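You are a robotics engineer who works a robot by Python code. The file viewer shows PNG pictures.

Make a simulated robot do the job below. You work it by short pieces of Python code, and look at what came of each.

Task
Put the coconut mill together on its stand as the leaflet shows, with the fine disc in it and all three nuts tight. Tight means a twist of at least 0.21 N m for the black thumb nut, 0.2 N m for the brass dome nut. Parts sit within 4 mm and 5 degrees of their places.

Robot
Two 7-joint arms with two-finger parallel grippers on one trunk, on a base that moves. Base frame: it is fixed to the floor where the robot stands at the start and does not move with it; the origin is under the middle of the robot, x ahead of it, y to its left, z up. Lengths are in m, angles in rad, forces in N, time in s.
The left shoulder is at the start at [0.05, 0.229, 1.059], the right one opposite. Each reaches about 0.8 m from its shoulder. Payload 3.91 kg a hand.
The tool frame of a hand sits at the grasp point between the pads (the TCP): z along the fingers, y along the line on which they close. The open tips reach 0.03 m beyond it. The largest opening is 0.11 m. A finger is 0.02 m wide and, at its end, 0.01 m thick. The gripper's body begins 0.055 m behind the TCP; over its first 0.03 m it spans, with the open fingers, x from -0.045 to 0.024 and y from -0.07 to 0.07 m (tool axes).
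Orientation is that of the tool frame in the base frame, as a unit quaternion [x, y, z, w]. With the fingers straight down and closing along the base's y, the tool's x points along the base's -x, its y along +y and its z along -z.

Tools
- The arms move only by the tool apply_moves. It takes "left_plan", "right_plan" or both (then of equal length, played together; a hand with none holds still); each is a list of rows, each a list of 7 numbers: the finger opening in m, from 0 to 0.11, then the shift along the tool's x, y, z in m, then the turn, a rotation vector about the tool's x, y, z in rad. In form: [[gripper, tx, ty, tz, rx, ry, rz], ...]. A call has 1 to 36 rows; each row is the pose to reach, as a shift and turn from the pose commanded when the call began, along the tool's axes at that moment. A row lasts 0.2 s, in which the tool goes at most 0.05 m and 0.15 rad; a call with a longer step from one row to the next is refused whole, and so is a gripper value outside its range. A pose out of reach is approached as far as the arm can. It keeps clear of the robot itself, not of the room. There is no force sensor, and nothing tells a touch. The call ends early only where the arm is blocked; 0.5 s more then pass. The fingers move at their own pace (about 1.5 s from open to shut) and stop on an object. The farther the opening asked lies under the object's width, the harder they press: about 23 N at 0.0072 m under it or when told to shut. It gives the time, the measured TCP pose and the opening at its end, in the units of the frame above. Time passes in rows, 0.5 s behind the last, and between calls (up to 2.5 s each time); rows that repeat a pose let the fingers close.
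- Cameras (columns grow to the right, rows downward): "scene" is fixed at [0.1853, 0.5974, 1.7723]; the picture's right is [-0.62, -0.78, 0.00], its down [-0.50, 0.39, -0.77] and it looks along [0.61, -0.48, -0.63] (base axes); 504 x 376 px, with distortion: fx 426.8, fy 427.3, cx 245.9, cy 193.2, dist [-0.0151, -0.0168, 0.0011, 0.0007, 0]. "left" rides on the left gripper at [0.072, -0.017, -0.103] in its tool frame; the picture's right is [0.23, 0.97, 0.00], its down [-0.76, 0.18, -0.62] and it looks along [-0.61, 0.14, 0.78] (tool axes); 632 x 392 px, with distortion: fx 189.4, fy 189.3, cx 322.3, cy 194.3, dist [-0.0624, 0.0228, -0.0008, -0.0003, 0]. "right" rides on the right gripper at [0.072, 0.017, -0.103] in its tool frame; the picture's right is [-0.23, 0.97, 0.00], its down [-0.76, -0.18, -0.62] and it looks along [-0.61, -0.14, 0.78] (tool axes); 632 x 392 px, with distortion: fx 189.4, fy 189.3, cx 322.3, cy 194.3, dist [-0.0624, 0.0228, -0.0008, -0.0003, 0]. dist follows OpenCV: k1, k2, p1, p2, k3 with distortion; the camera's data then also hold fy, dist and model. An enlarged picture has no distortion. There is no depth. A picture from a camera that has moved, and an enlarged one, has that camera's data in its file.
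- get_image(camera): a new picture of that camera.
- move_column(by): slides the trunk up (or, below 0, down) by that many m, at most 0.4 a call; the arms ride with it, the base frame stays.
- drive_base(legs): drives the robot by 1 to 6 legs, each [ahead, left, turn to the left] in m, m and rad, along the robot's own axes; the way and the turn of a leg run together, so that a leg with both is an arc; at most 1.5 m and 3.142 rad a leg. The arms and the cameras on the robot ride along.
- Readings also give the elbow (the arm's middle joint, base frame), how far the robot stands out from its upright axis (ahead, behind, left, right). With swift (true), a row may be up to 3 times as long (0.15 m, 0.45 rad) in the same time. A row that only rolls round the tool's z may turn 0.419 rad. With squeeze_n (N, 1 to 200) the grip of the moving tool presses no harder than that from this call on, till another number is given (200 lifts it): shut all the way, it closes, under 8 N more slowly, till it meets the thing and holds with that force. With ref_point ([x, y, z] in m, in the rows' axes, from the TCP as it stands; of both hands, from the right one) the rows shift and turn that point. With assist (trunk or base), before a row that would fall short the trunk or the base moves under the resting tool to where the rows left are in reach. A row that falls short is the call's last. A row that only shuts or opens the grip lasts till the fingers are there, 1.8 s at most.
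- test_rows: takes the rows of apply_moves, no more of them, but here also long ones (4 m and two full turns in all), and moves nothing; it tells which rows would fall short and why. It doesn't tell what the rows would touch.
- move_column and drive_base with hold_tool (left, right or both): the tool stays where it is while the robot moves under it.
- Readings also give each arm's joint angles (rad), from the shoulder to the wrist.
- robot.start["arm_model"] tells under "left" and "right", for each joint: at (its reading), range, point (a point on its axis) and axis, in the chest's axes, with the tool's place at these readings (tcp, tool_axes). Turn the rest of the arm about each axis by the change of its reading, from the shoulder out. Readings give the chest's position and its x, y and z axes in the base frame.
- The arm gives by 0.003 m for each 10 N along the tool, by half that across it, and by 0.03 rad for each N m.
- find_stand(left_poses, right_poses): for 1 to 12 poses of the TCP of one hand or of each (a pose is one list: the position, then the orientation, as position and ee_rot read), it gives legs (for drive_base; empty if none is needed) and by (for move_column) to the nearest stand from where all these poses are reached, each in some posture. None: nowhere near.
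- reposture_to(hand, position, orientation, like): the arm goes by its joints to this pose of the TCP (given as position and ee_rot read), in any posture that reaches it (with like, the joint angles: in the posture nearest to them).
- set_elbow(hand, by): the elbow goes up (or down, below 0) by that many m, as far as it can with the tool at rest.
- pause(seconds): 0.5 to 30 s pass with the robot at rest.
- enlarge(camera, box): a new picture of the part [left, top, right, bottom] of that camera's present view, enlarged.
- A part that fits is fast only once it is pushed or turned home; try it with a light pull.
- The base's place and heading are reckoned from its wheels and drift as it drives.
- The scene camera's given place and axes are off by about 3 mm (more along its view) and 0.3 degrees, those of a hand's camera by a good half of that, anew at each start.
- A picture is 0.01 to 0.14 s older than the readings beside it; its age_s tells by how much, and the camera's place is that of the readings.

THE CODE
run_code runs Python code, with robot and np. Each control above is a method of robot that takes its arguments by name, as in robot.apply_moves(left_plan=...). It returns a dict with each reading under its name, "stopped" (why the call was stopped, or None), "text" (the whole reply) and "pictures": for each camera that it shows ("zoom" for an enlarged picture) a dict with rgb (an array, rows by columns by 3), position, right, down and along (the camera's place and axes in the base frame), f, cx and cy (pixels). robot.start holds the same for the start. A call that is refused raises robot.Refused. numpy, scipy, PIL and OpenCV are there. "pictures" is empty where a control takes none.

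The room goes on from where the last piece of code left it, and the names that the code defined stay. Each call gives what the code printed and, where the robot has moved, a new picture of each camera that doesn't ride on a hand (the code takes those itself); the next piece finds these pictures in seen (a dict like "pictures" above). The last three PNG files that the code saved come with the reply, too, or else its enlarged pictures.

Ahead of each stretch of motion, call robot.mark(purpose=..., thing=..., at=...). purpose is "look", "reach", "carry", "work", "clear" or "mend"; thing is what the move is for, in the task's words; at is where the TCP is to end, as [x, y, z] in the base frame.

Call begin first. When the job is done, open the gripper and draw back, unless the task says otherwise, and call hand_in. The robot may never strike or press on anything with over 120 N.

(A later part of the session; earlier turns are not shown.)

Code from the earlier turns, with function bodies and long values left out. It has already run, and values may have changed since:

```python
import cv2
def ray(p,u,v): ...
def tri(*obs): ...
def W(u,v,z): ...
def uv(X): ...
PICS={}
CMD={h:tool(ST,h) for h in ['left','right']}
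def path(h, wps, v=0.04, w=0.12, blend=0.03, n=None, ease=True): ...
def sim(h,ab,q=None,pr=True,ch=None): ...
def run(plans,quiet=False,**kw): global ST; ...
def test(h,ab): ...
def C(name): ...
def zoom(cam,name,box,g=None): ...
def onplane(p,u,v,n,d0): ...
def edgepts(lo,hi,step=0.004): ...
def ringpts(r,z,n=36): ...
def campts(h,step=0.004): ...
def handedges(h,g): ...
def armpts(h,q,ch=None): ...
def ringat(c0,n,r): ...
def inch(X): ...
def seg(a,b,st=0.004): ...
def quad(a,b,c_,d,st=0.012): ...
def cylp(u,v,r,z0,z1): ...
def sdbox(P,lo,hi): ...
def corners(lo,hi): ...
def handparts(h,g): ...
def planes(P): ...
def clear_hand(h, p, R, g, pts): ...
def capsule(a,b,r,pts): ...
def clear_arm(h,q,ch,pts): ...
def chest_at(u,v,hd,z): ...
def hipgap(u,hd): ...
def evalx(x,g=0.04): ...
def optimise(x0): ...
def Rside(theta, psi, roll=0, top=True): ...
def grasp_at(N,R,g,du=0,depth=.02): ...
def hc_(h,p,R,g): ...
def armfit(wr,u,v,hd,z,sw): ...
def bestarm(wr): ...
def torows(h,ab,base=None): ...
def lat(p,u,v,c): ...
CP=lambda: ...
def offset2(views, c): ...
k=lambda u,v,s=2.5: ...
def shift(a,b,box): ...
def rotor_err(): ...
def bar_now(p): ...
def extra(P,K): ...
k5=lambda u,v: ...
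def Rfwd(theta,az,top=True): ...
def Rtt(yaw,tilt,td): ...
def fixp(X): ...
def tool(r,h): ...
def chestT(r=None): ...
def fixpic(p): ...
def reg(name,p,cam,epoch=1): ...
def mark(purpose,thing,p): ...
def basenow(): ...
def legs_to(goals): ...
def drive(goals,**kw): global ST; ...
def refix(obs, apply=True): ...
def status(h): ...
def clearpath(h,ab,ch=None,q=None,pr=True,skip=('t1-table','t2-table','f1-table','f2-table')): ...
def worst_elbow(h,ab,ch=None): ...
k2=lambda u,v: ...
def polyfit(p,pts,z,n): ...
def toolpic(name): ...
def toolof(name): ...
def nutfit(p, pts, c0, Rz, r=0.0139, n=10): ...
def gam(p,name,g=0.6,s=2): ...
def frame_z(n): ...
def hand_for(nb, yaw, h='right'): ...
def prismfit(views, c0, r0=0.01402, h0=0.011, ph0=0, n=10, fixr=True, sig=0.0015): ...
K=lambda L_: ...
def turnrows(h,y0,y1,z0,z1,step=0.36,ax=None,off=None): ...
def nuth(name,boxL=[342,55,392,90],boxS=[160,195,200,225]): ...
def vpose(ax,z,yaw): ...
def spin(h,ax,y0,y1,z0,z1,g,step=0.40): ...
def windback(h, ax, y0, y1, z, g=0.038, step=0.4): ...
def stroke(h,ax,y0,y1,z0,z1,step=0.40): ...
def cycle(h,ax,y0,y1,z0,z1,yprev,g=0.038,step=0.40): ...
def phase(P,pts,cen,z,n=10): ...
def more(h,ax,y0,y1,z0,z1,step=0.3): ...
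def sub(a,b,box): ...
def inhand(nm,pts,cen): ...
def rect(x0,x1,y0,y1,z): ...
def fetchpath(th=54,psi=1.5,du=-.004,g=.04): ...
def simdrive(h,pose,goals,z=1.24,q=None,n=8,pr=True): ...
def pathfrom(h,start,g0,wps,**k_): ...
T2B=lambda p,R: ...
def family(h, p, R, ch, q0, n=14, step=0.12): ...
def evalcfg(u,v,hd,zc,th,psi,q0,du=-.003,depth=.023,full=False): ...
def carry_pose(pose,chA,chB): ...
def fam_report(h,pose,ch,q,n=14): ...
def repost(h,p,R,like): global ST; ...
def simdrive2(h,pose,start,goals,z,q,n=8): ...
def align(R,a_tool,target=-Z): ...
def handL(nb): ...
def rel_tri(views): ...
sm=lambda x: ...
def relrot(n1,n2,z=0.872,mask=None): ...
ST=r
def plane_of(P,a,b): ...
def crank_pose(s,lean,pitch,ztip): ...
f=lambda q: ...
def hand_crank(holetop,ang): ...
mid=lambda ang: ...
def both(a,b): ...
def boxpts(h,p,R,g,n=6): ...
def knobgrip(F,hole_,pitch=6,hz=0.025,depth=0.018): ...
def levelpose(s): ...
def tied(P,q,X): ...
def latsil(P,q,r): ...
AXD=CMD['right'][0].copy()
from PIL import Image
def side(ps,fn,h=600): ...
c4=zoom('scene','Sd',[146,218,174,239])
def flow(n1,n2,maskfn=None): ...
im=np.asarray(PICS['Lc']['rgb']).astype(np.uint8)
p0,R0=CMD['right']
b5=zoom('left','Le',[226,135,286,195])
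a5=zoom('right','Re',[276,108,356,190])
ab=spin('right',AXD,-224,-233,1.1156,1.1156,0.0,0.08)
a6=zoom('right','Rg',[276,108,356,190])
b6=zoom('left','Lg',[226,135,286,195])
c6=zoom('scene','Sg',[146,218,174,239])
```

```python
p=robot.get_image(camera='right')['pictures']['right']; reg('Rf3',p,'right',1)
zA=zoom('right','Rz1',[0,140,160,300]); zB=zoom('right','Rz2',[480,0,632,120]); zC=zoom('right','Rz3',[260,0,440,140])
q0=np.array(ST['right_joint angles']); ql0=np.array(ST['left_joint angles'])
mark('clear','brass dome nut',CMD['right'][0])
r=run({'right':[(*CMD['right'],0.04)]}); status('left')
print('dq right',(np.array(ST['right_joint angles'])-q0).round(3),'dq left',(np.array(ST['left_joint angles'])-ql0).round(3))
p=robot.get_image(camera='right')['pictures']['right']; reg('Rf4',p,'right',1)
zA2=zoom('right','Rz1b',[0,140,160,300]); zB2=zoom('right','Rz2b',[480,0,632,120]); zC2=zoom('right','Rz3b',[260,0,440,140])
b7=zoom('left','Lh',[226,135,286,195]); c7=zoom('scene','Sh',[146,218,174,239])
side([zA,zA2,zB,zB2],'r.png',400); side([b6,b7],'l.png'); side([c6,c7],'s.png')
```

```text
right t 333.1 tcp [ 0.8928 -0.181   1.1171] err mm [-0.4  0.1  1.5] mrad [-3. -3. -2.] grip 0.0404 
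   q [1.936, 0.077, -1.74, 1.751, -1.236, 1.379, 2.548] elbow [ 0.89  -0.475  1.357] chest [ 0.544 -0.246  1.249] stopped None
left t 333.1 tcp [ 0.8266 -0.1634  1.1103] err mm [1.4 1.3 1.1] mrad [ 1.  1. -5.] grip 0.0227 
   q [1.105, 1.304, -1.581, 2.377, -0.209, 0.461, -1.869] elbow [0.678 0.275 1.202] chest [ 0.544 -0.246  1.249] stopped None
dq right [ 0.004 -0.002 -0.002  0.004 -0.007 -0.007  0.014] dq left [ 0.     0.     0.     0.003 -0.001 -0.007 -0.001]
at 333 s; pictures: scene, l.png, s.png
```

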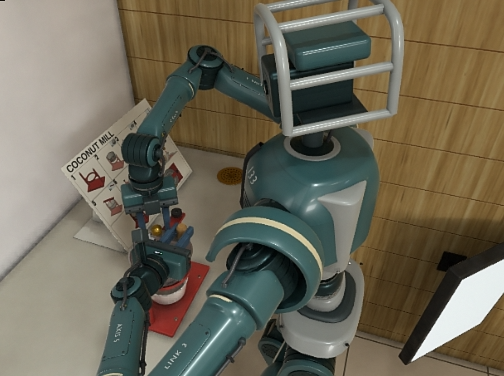

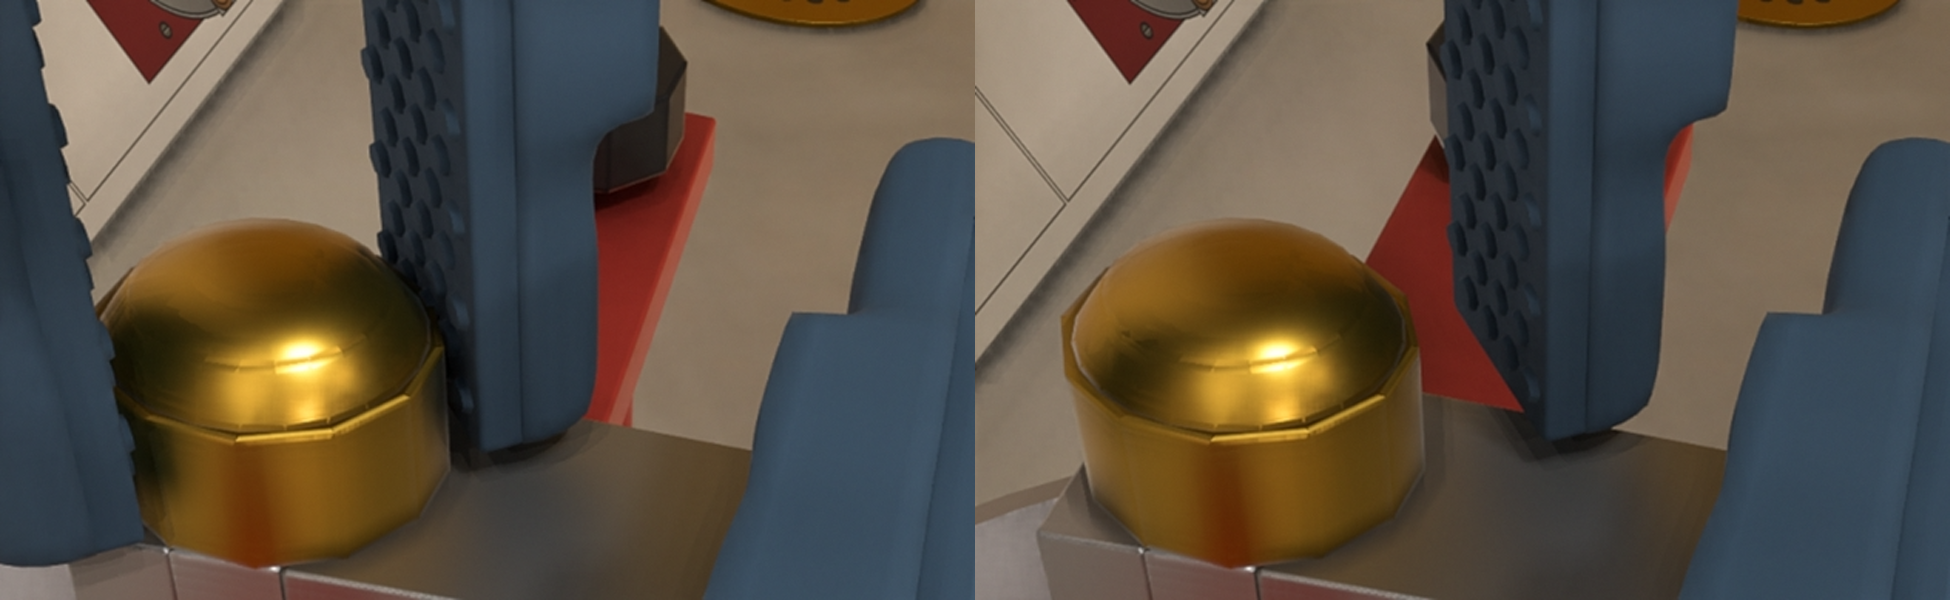

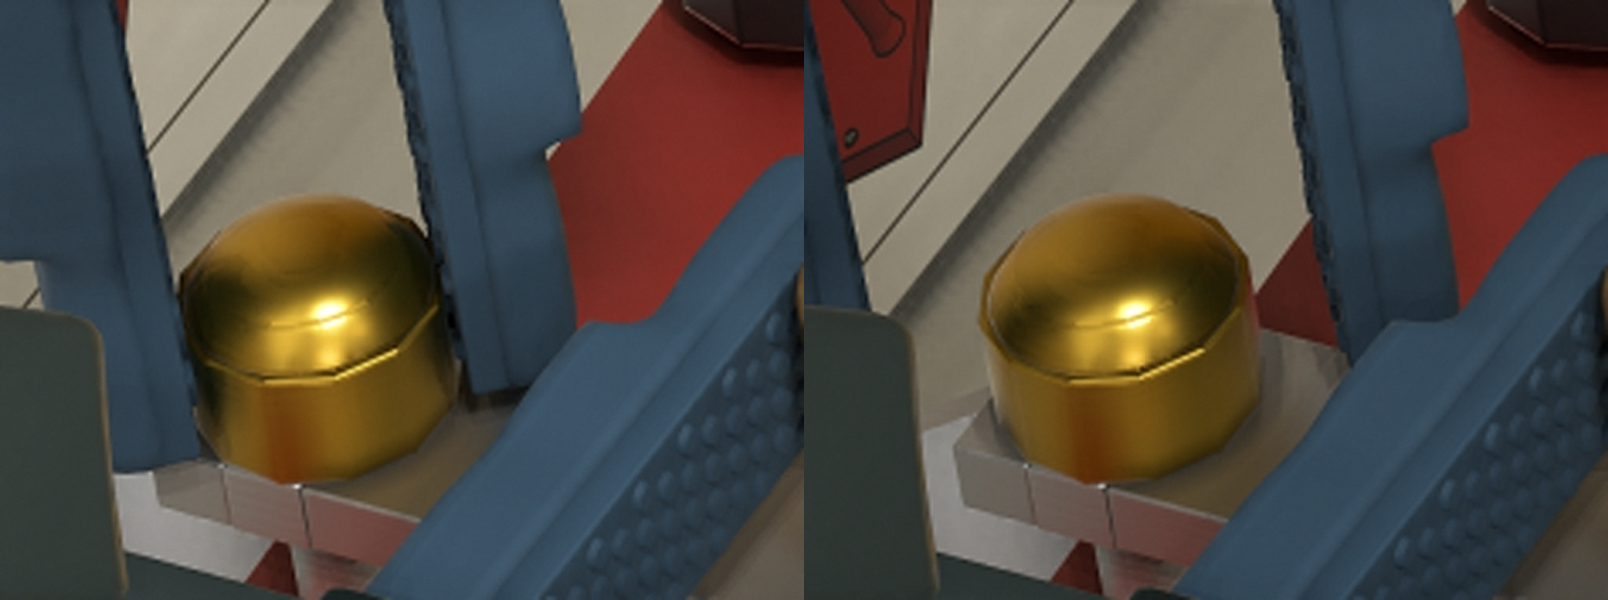

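```python
pR,RR=CMD['right']; pL,RL=CMD['left']
abR=path('right',[(pR+[0,0,0.05],RR,0.04,0.12),(W(0.875,-0.30,1.21),RR,0.04,0.18)])
abL=path('left',[(pL-0.06*RL[:,2],RL,0.04,0.12),(W(0.825,-0.04,1.135),RL,0.04,0.18)])
print(len(abR),len(abL))
for x in abR: print('R',uv(x[0]).round(3),x[2])
for x in abL: print('L',uv(x[0]).round(3),x[2])
```

```text
3 3
R [ 0.891 -0.194  1.143] 0.04
R [ 0.881 -0.258  1.193] 0.04
R [ 0.875 -0.3    1.21 ] 0.04
L [ 0.825 -0.137  1.113] 0.04
L [ 0.825 -0.074  1.126] 0.04
L [ 0.825 -0.04   1.135] 0.04
at 333 s; pictures: none, as the robot has not moved
```

```python
abR=path('right',[(pR+[0,0,0.055],RR,0.04,0.025),(W(0.875,-0.30,1.21),RR,0.04,0.035)],blend=0.02)
abL0=path('left',[(pL-0.06*RL[:,2],RL,0.042,0.025),(W(0.825,-0.04,1.135),RL,0.042,0.035)],blend=0.02)
abL=[(pL,RL,0.0),(pL,RL,0.042),(pL,RL,0.042),(pL,RL,0.042)]+[(a,b,0.042) for a,b,_ in abL0]
print(len(abR),len(abL))
for x in abR: print('R',uv(x[0]).round(3),x[2])
for x in abL: print('L',uv(x[0]).round(3),x[2])
print(test('right',abR)); print(test('left',abL))
_=clearpath('right',abR); _=clearpath('left',abL)
_=sim('left',abL)
```

```text
8 10
R [ 0.893 -0.181  1.123] 0.04
R [ 0.893 -0.181  1.143] 0.04
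R [ 0.893 -0.185  1.164] 0.04
R [ 0.89  -0.204  1.178] 0.04
R [ 0.885 -0.234  1.188] 0.04
R [ 0.88  -0.265  1.198] 0.04
R [ 0.876 -0.291  1.207] 0.04
R [ 0.875 -0.3    1.21 ] 0.04
L [ 0.825 -0.165  1.109] 0.0
L [ 0.825 -0.165  1.109] 0.042
L [ 0.825 -0.165  1.109] 0.042
L [ 0.825 -0.165  1.109] 0.042
L [ 0.825 -0.157  1.11 ] 0.042
L [ 0.825 -0.135  1.112] 0.042
L [ 0.825 -0.11   1.116] 0.042
L [ 0.825 -0.08   1.123] 0.042
L [ 0.825 -0.051  1.132] 0.042
L [ 0.825 -0.04   1.135] 0.042
every row is in reach
every row is in reach
t1 12; t1 21; t2 41; t2 53; t2 67; t2 89; t2 111; t2 114 
  q [ 2.09  0.49 -1.6   2.01 -1.06  1.57  2.45] el [ 0.844 -0.599  1.39 ]
body 28; body 28; body 28; body 28; body 28; body 31; bump 44; f2 54; t2 62; t2 67 
  q [ 1.13  1.67 -1.52  2.25 -0.11  0.95 -1.9 ] el [0.579 0.293 1.255]
0 [ 1.1   1.3  -1.58  2.38 -0.21  0.45 -1.87] el [0.679 0.278 1.203] wr [0.823 0.024 1.129] err 0.0000
2 [ 1.1   1.3  -1.58  2.38 -0.21  0.45 -1.87] el [0.679 0.278 1.203] wr [0.823 0.024 1.129] err 0.0000
4 [ 1.1   1.33 -1.58  2.38 -0.2   0.48 -1.88] el [0.671 0.28  1.207] wr [0.823 0.032 1.13 ] err 0.0000
6 [ 1.09  1.48 -1.55  2.34 -0.15  0.67 -1.92] el [0.63  0.291 1.228] wr [0.822 0.079 1.135] err 0.0000
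8 [ 1.12  1.64 -1.52  2.27 -0.12  0.91 -1.91] el [0.586 0.294 1.252] wr [0.823 0.138 1.152] err 0.0000
9 [ 1.13  1.67 -1.52  2.25 -0.11  0.95 -1.9 ] el [0.579 0.293 1.255] wr [0.823 0.149 1.155] err 0.0000
at 333 s; pictures: scene
```

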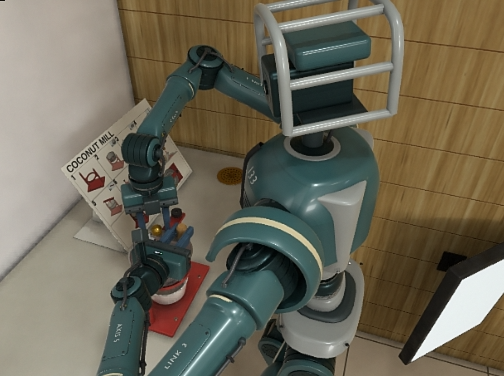

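```python
mark('clear','coconut mill',abR[-1][0])
r=run({'right':abR,'left':abL})
pl=robot.get_image(camera='left')['pictures']['left']; reg('Lend',pl,'left',1)
pr_=robot.get_image(camera='right')['pictures']['right']; reg('Rend',pr_,'right',1)
s=zoom('scene','Send',[110,190,230,345])
Image.fromarray(cv2.resize(np.asarray(s['rgb']).astype(np.uint8),None,fx=3,fy=3,interpolation=cv2.INTER_CUBIC)).save('s.png')
Image.fromarray(cv2.resize(np.asarray(pl['rgb']).astype(np.uint8),None,fx=2,fy=2,interpolation=cv2.INTER_CUBIC)).save('l.png')
Image.fromarray(cv2.resize(np.asarray(pr_['rgb']).astype(np.uint8),None,fx=2,fy=2,interpolation=cv2.INTER_CUBIC)).save('r.png')
```

```text
right t 335.6 tcp [ 0.8754 -0.2988  1.2101] err mm [0.4 1.2 0.1] mrad [-1.  1. -0.] grip 0.0404 
   q [2.089, 0.48, -1.595, 2.005, -1.061, 1.574, 2.456] elbow [ 0.845 -0.599  1.392] chest [ 0.544 -0.246  1.249] stopped None
left t 335.6 tcp [ 0.8282 -0.039   1.136 ] err mm [3.2 1.  1. ] mrad [ 3.  0. -3.] grip 0.0415 
   q [1.094, 1.67, -1.478, 2.238, -0.11, 0.965, -1.902] elbow [0.579 0.292 1.259] chest [ 0.544 -0.246  1.249] stopped None
at 336 s; pictures: scene, s.png, l.png, r.png
```

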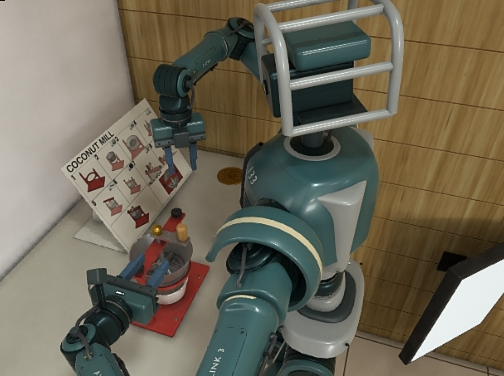

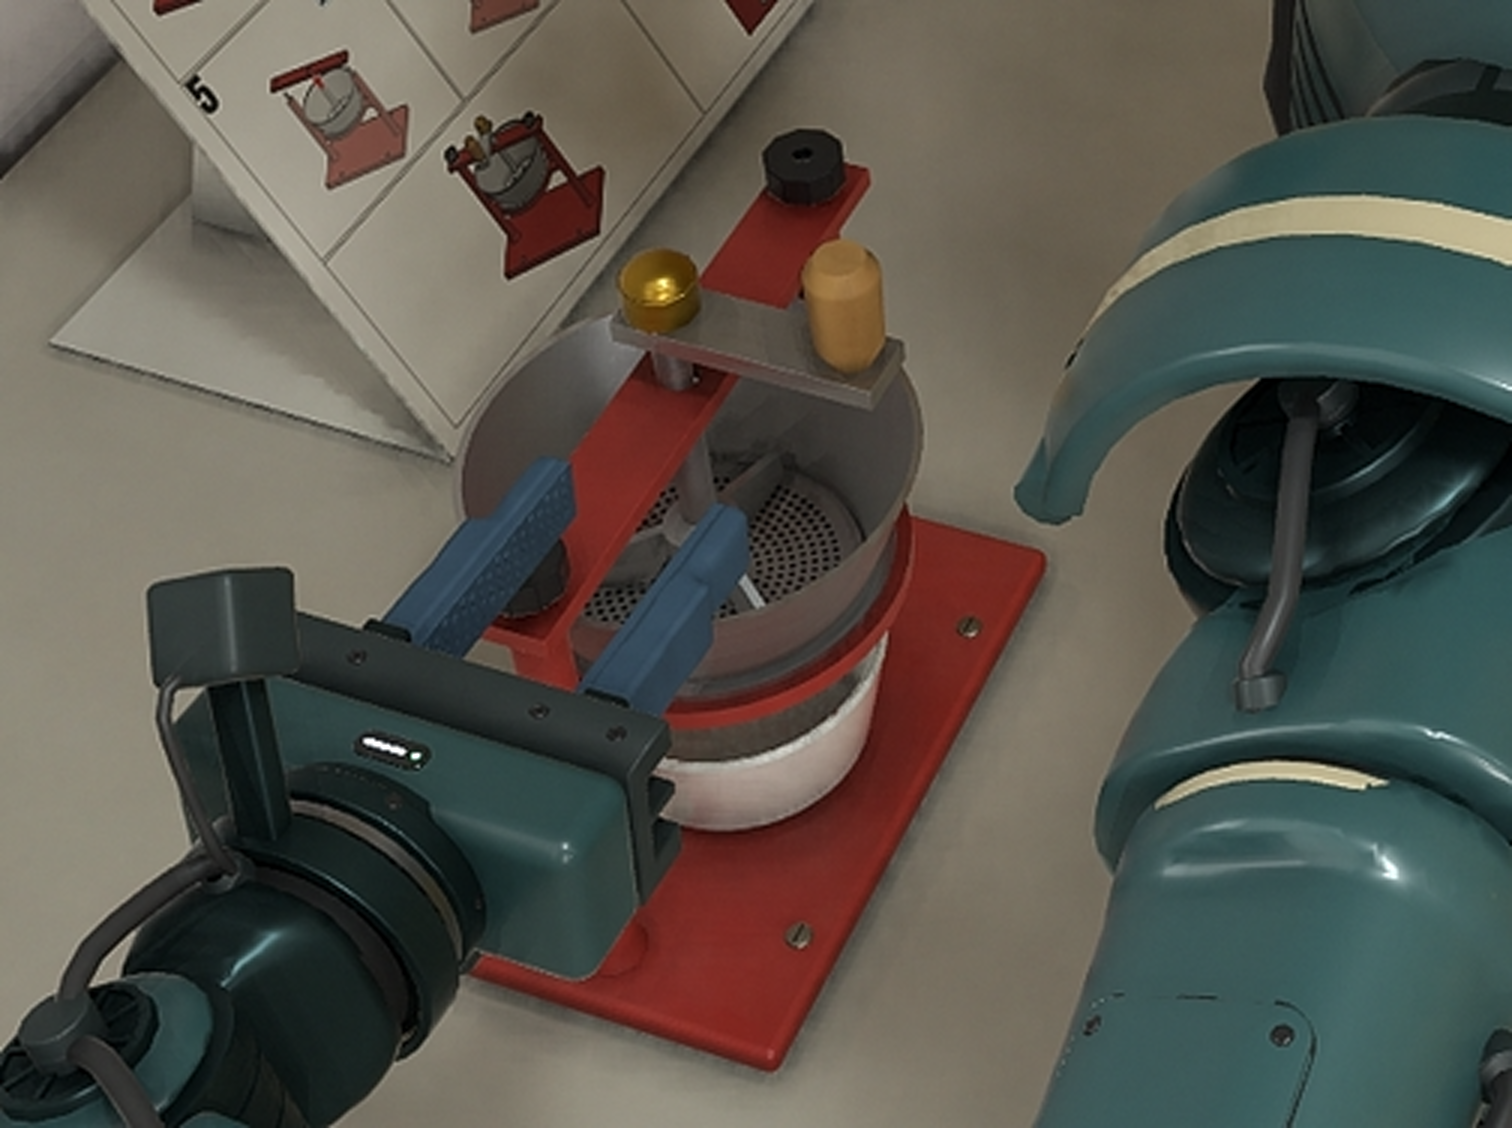

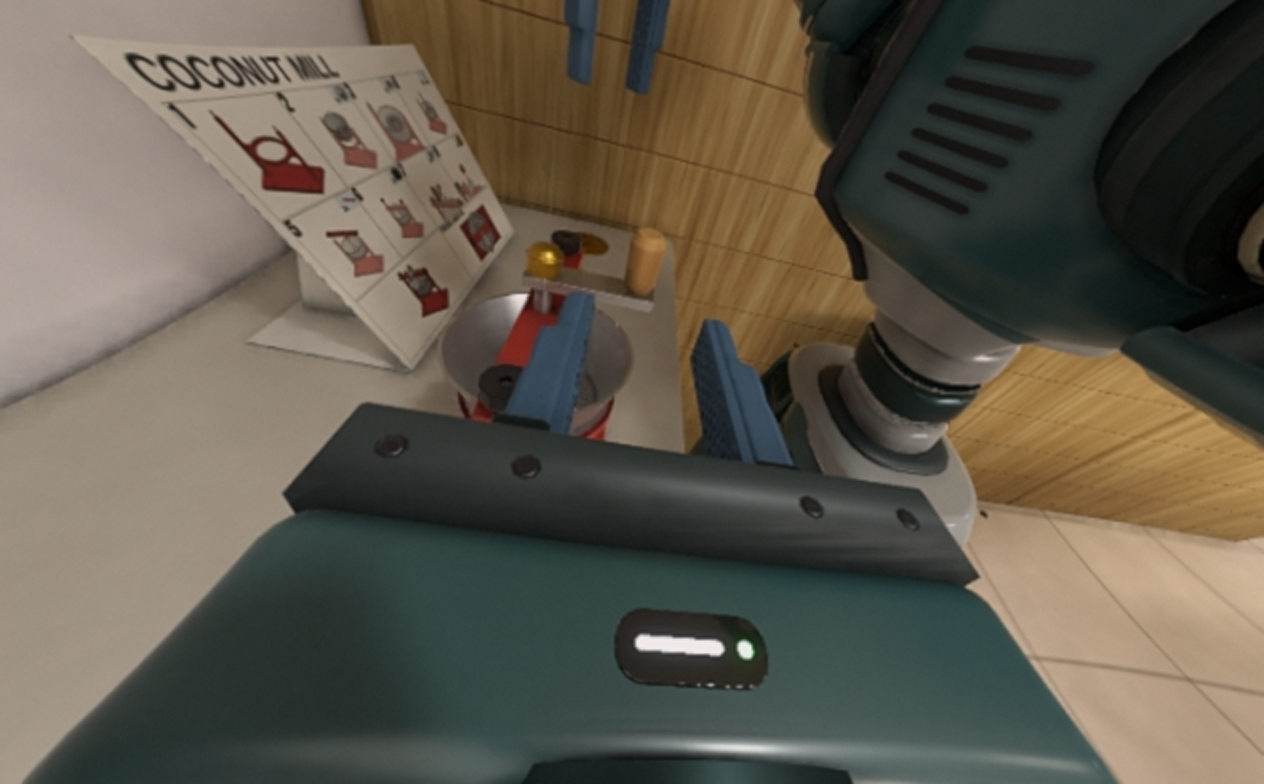

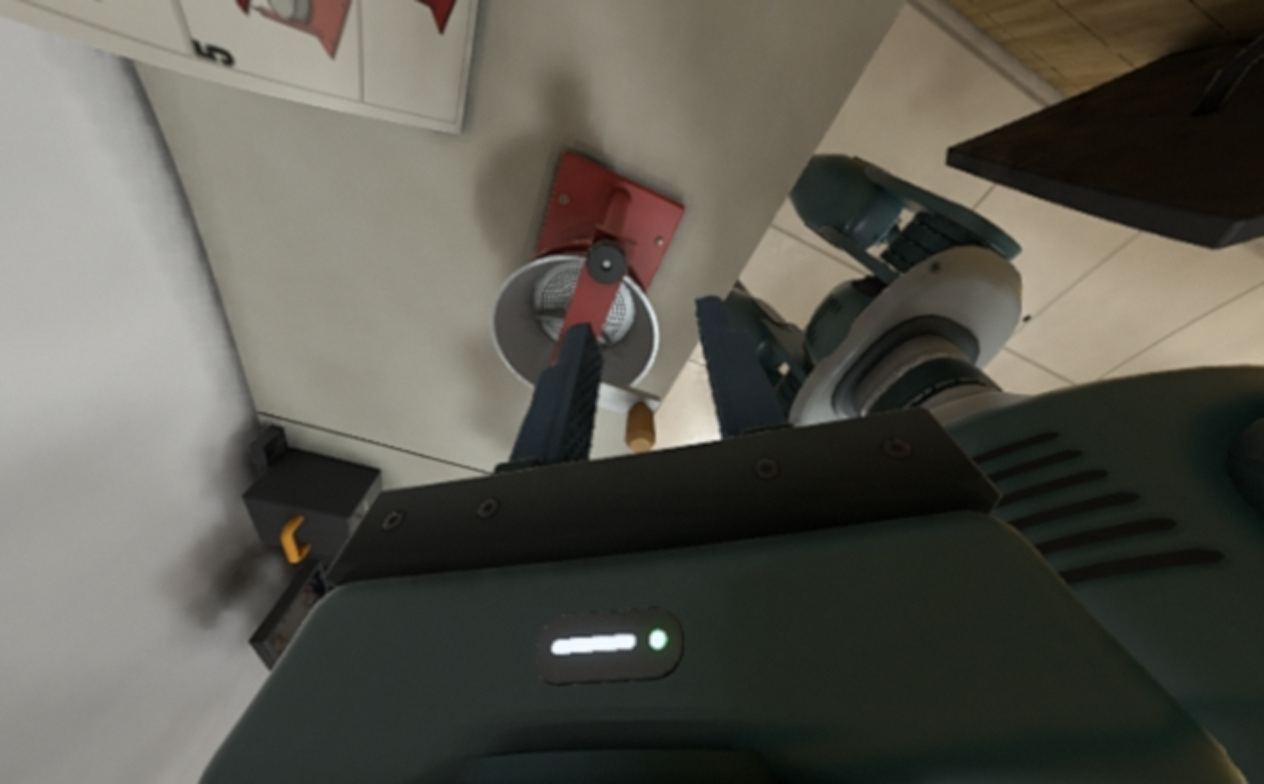

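```python
def big(p,fn,s=2): Image.fromarray(cv2.resize(np.asarray(p['rgb']).astype(np.uint8),None,fx=s,fy=s,interpolation=cv2.INTER_CUBIC)).save(fn)
big(zoom('left','Lend2',[252,105,342,165]),'l.png')
big(zoom('scene','Send2',[146,200,198,239]),'s.png')
big(zoom('scene','Send3',[55,95,200,255]),'leaf.png',3)
```

```text
at 336 s; pictures: l.png, s.png, leaf.png
```

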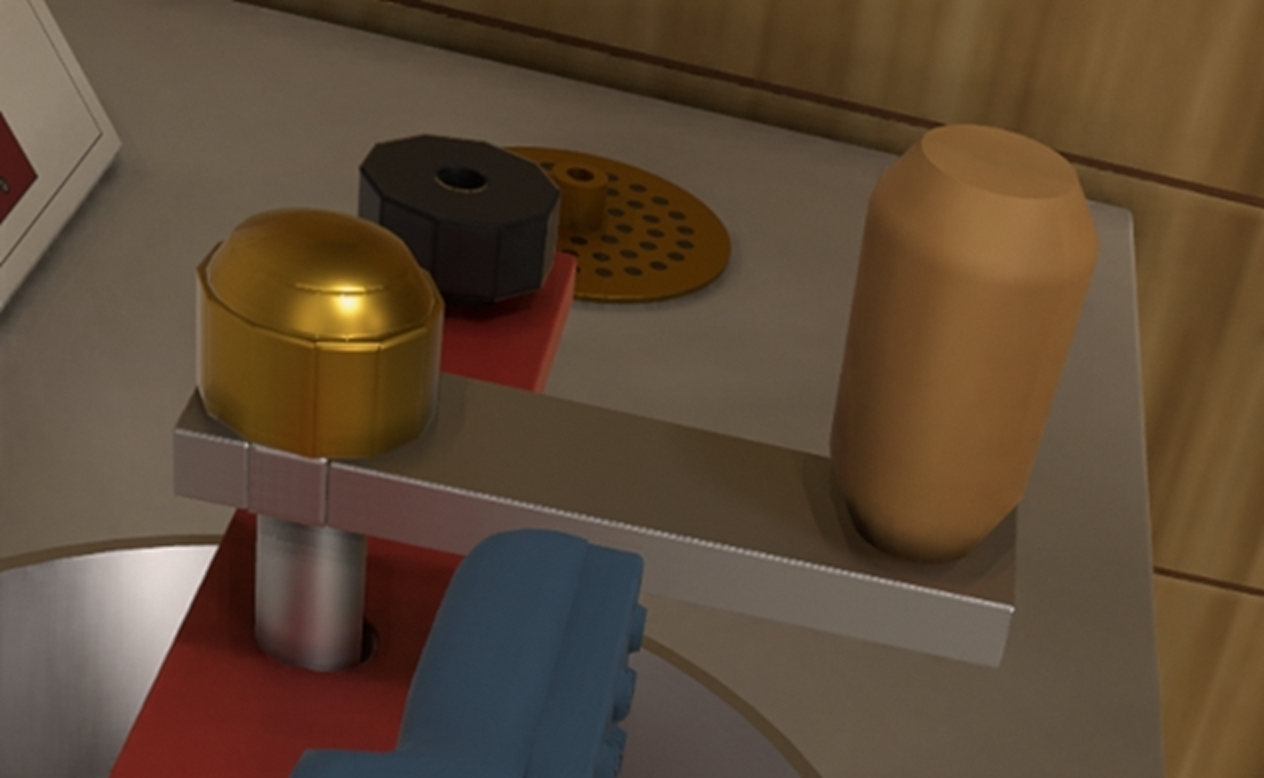

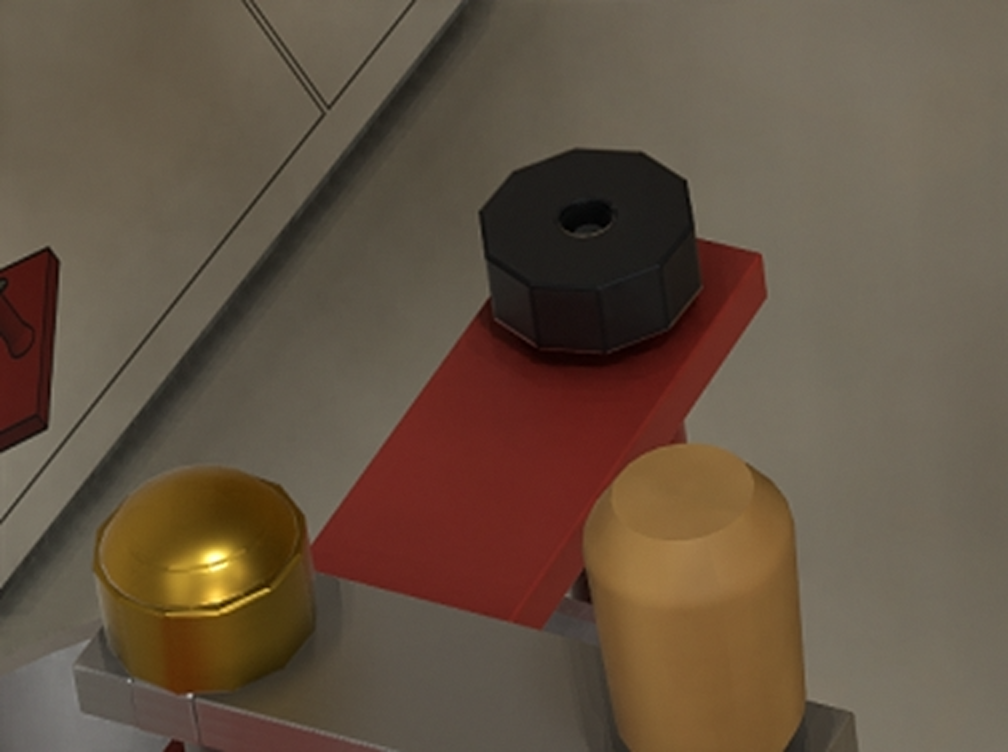

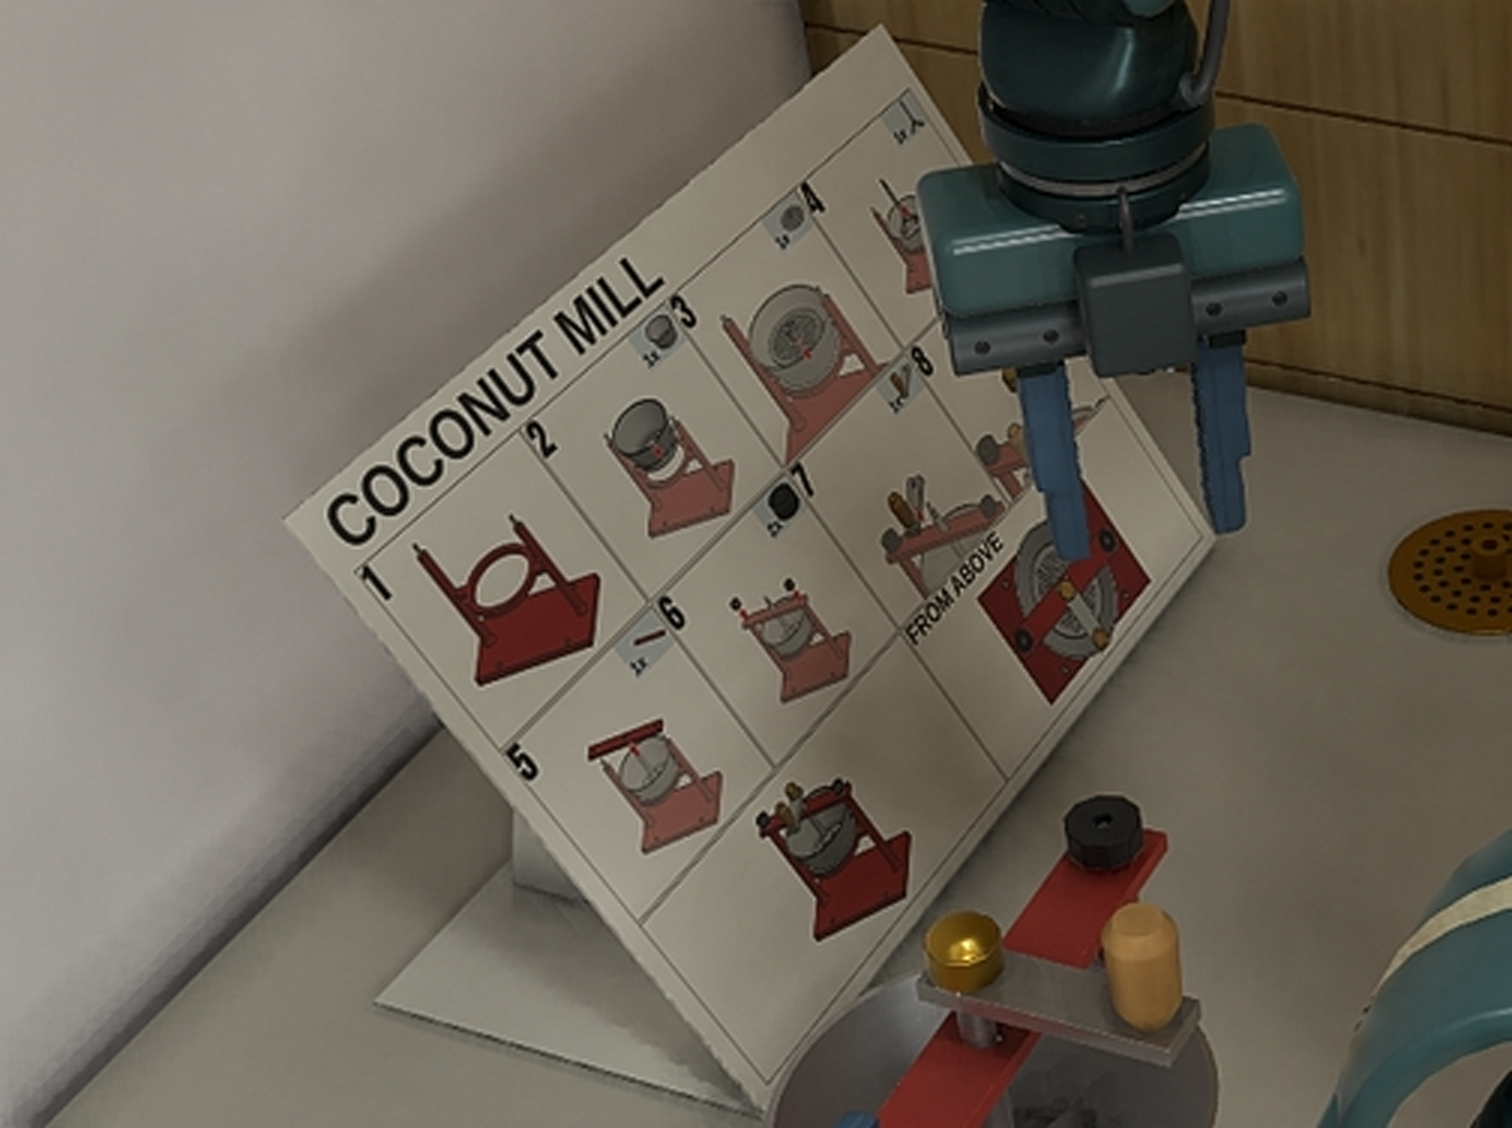

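```python
L,S,S2,Lw=C('Lend2'),C('Send'),C('Send2'),C('Lend')
A,e1=tri((L,176/2,430/2),(S,612/3,318/3)); B,e2=tri((L,1013/2,608/2),(S,871/3,393/3)); D,e3=tri((L,1020/2,497/2),(S,904/3,342/3))
print(uv(A),uv(B),uv(D),e1,e2,e3)
def onz(p,u,v,z):
    o,d=ray(p,u,v); return o+d*(z-o[2])/d[2]
# level from the left camera alone, heading from the scene camera alone
zc=uv(A)[2]
a_,b_=uv(onz(S,612/3,318/3,zc)),uv(onz(S,871/3,393/3,zc)); print('scene heading',np.degrees(np.arctan2(*(b_-a_)[1::-1])),np.linalg.norm(b_-a_))
a_,b_=uv(onz(L,176/2,430/2,zc)),uv(onz(L,1013/2,608/2,zc)); print('left heading',np.degrees(np.arctan2(*(b_-a_)[1::-1])),np.linalg.norm(b_-a_))
d=uv(B)-uv(A); print('slope deg',np.degrees(np.arctan2(d[2],np.hypot(*d[:2]))),'heading',np.degrees(np.arctan2(d[1],d[0])))
N1,e=tri((L,461/2,178/2),(S2,586/2,216/2),(C('Rend'),606/2,264/2)); print('right nut',uv(N1),e)
N2=onz(Lw,505/2,381/2,N1[2]); print('left nut',uv(N2)); d=uv(N2)-uv(N1); print('bar heading',np.degrees(np.arctan2(d[1],d[0])))
```

```text
[ 0.9037 -0.173   1.082 ] [ 0.8133 -0.1692  1.084 ] [ 0.813  -0.192   1.0846] [0.0015 0.0015] [0.0007 0.0007] [0.0006 0.0006]
scene heading 178.49750427417382 0.09044876181483014
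left heading -179.868604189799 0.08957300233628913
slope deg 1.273288683458203 heading 177.60603181333306
right nut [ 0.8915 -0.2754  1.0687] [0.0013 0.0008 0.0007]
left nut [ 0.8888 -0.0865  1.0687]
bar heading 90.81222533426251
at 336 s; pictures: none, as the robot has not moved
```

Request:
hand_in()

```text
Handed in.
```

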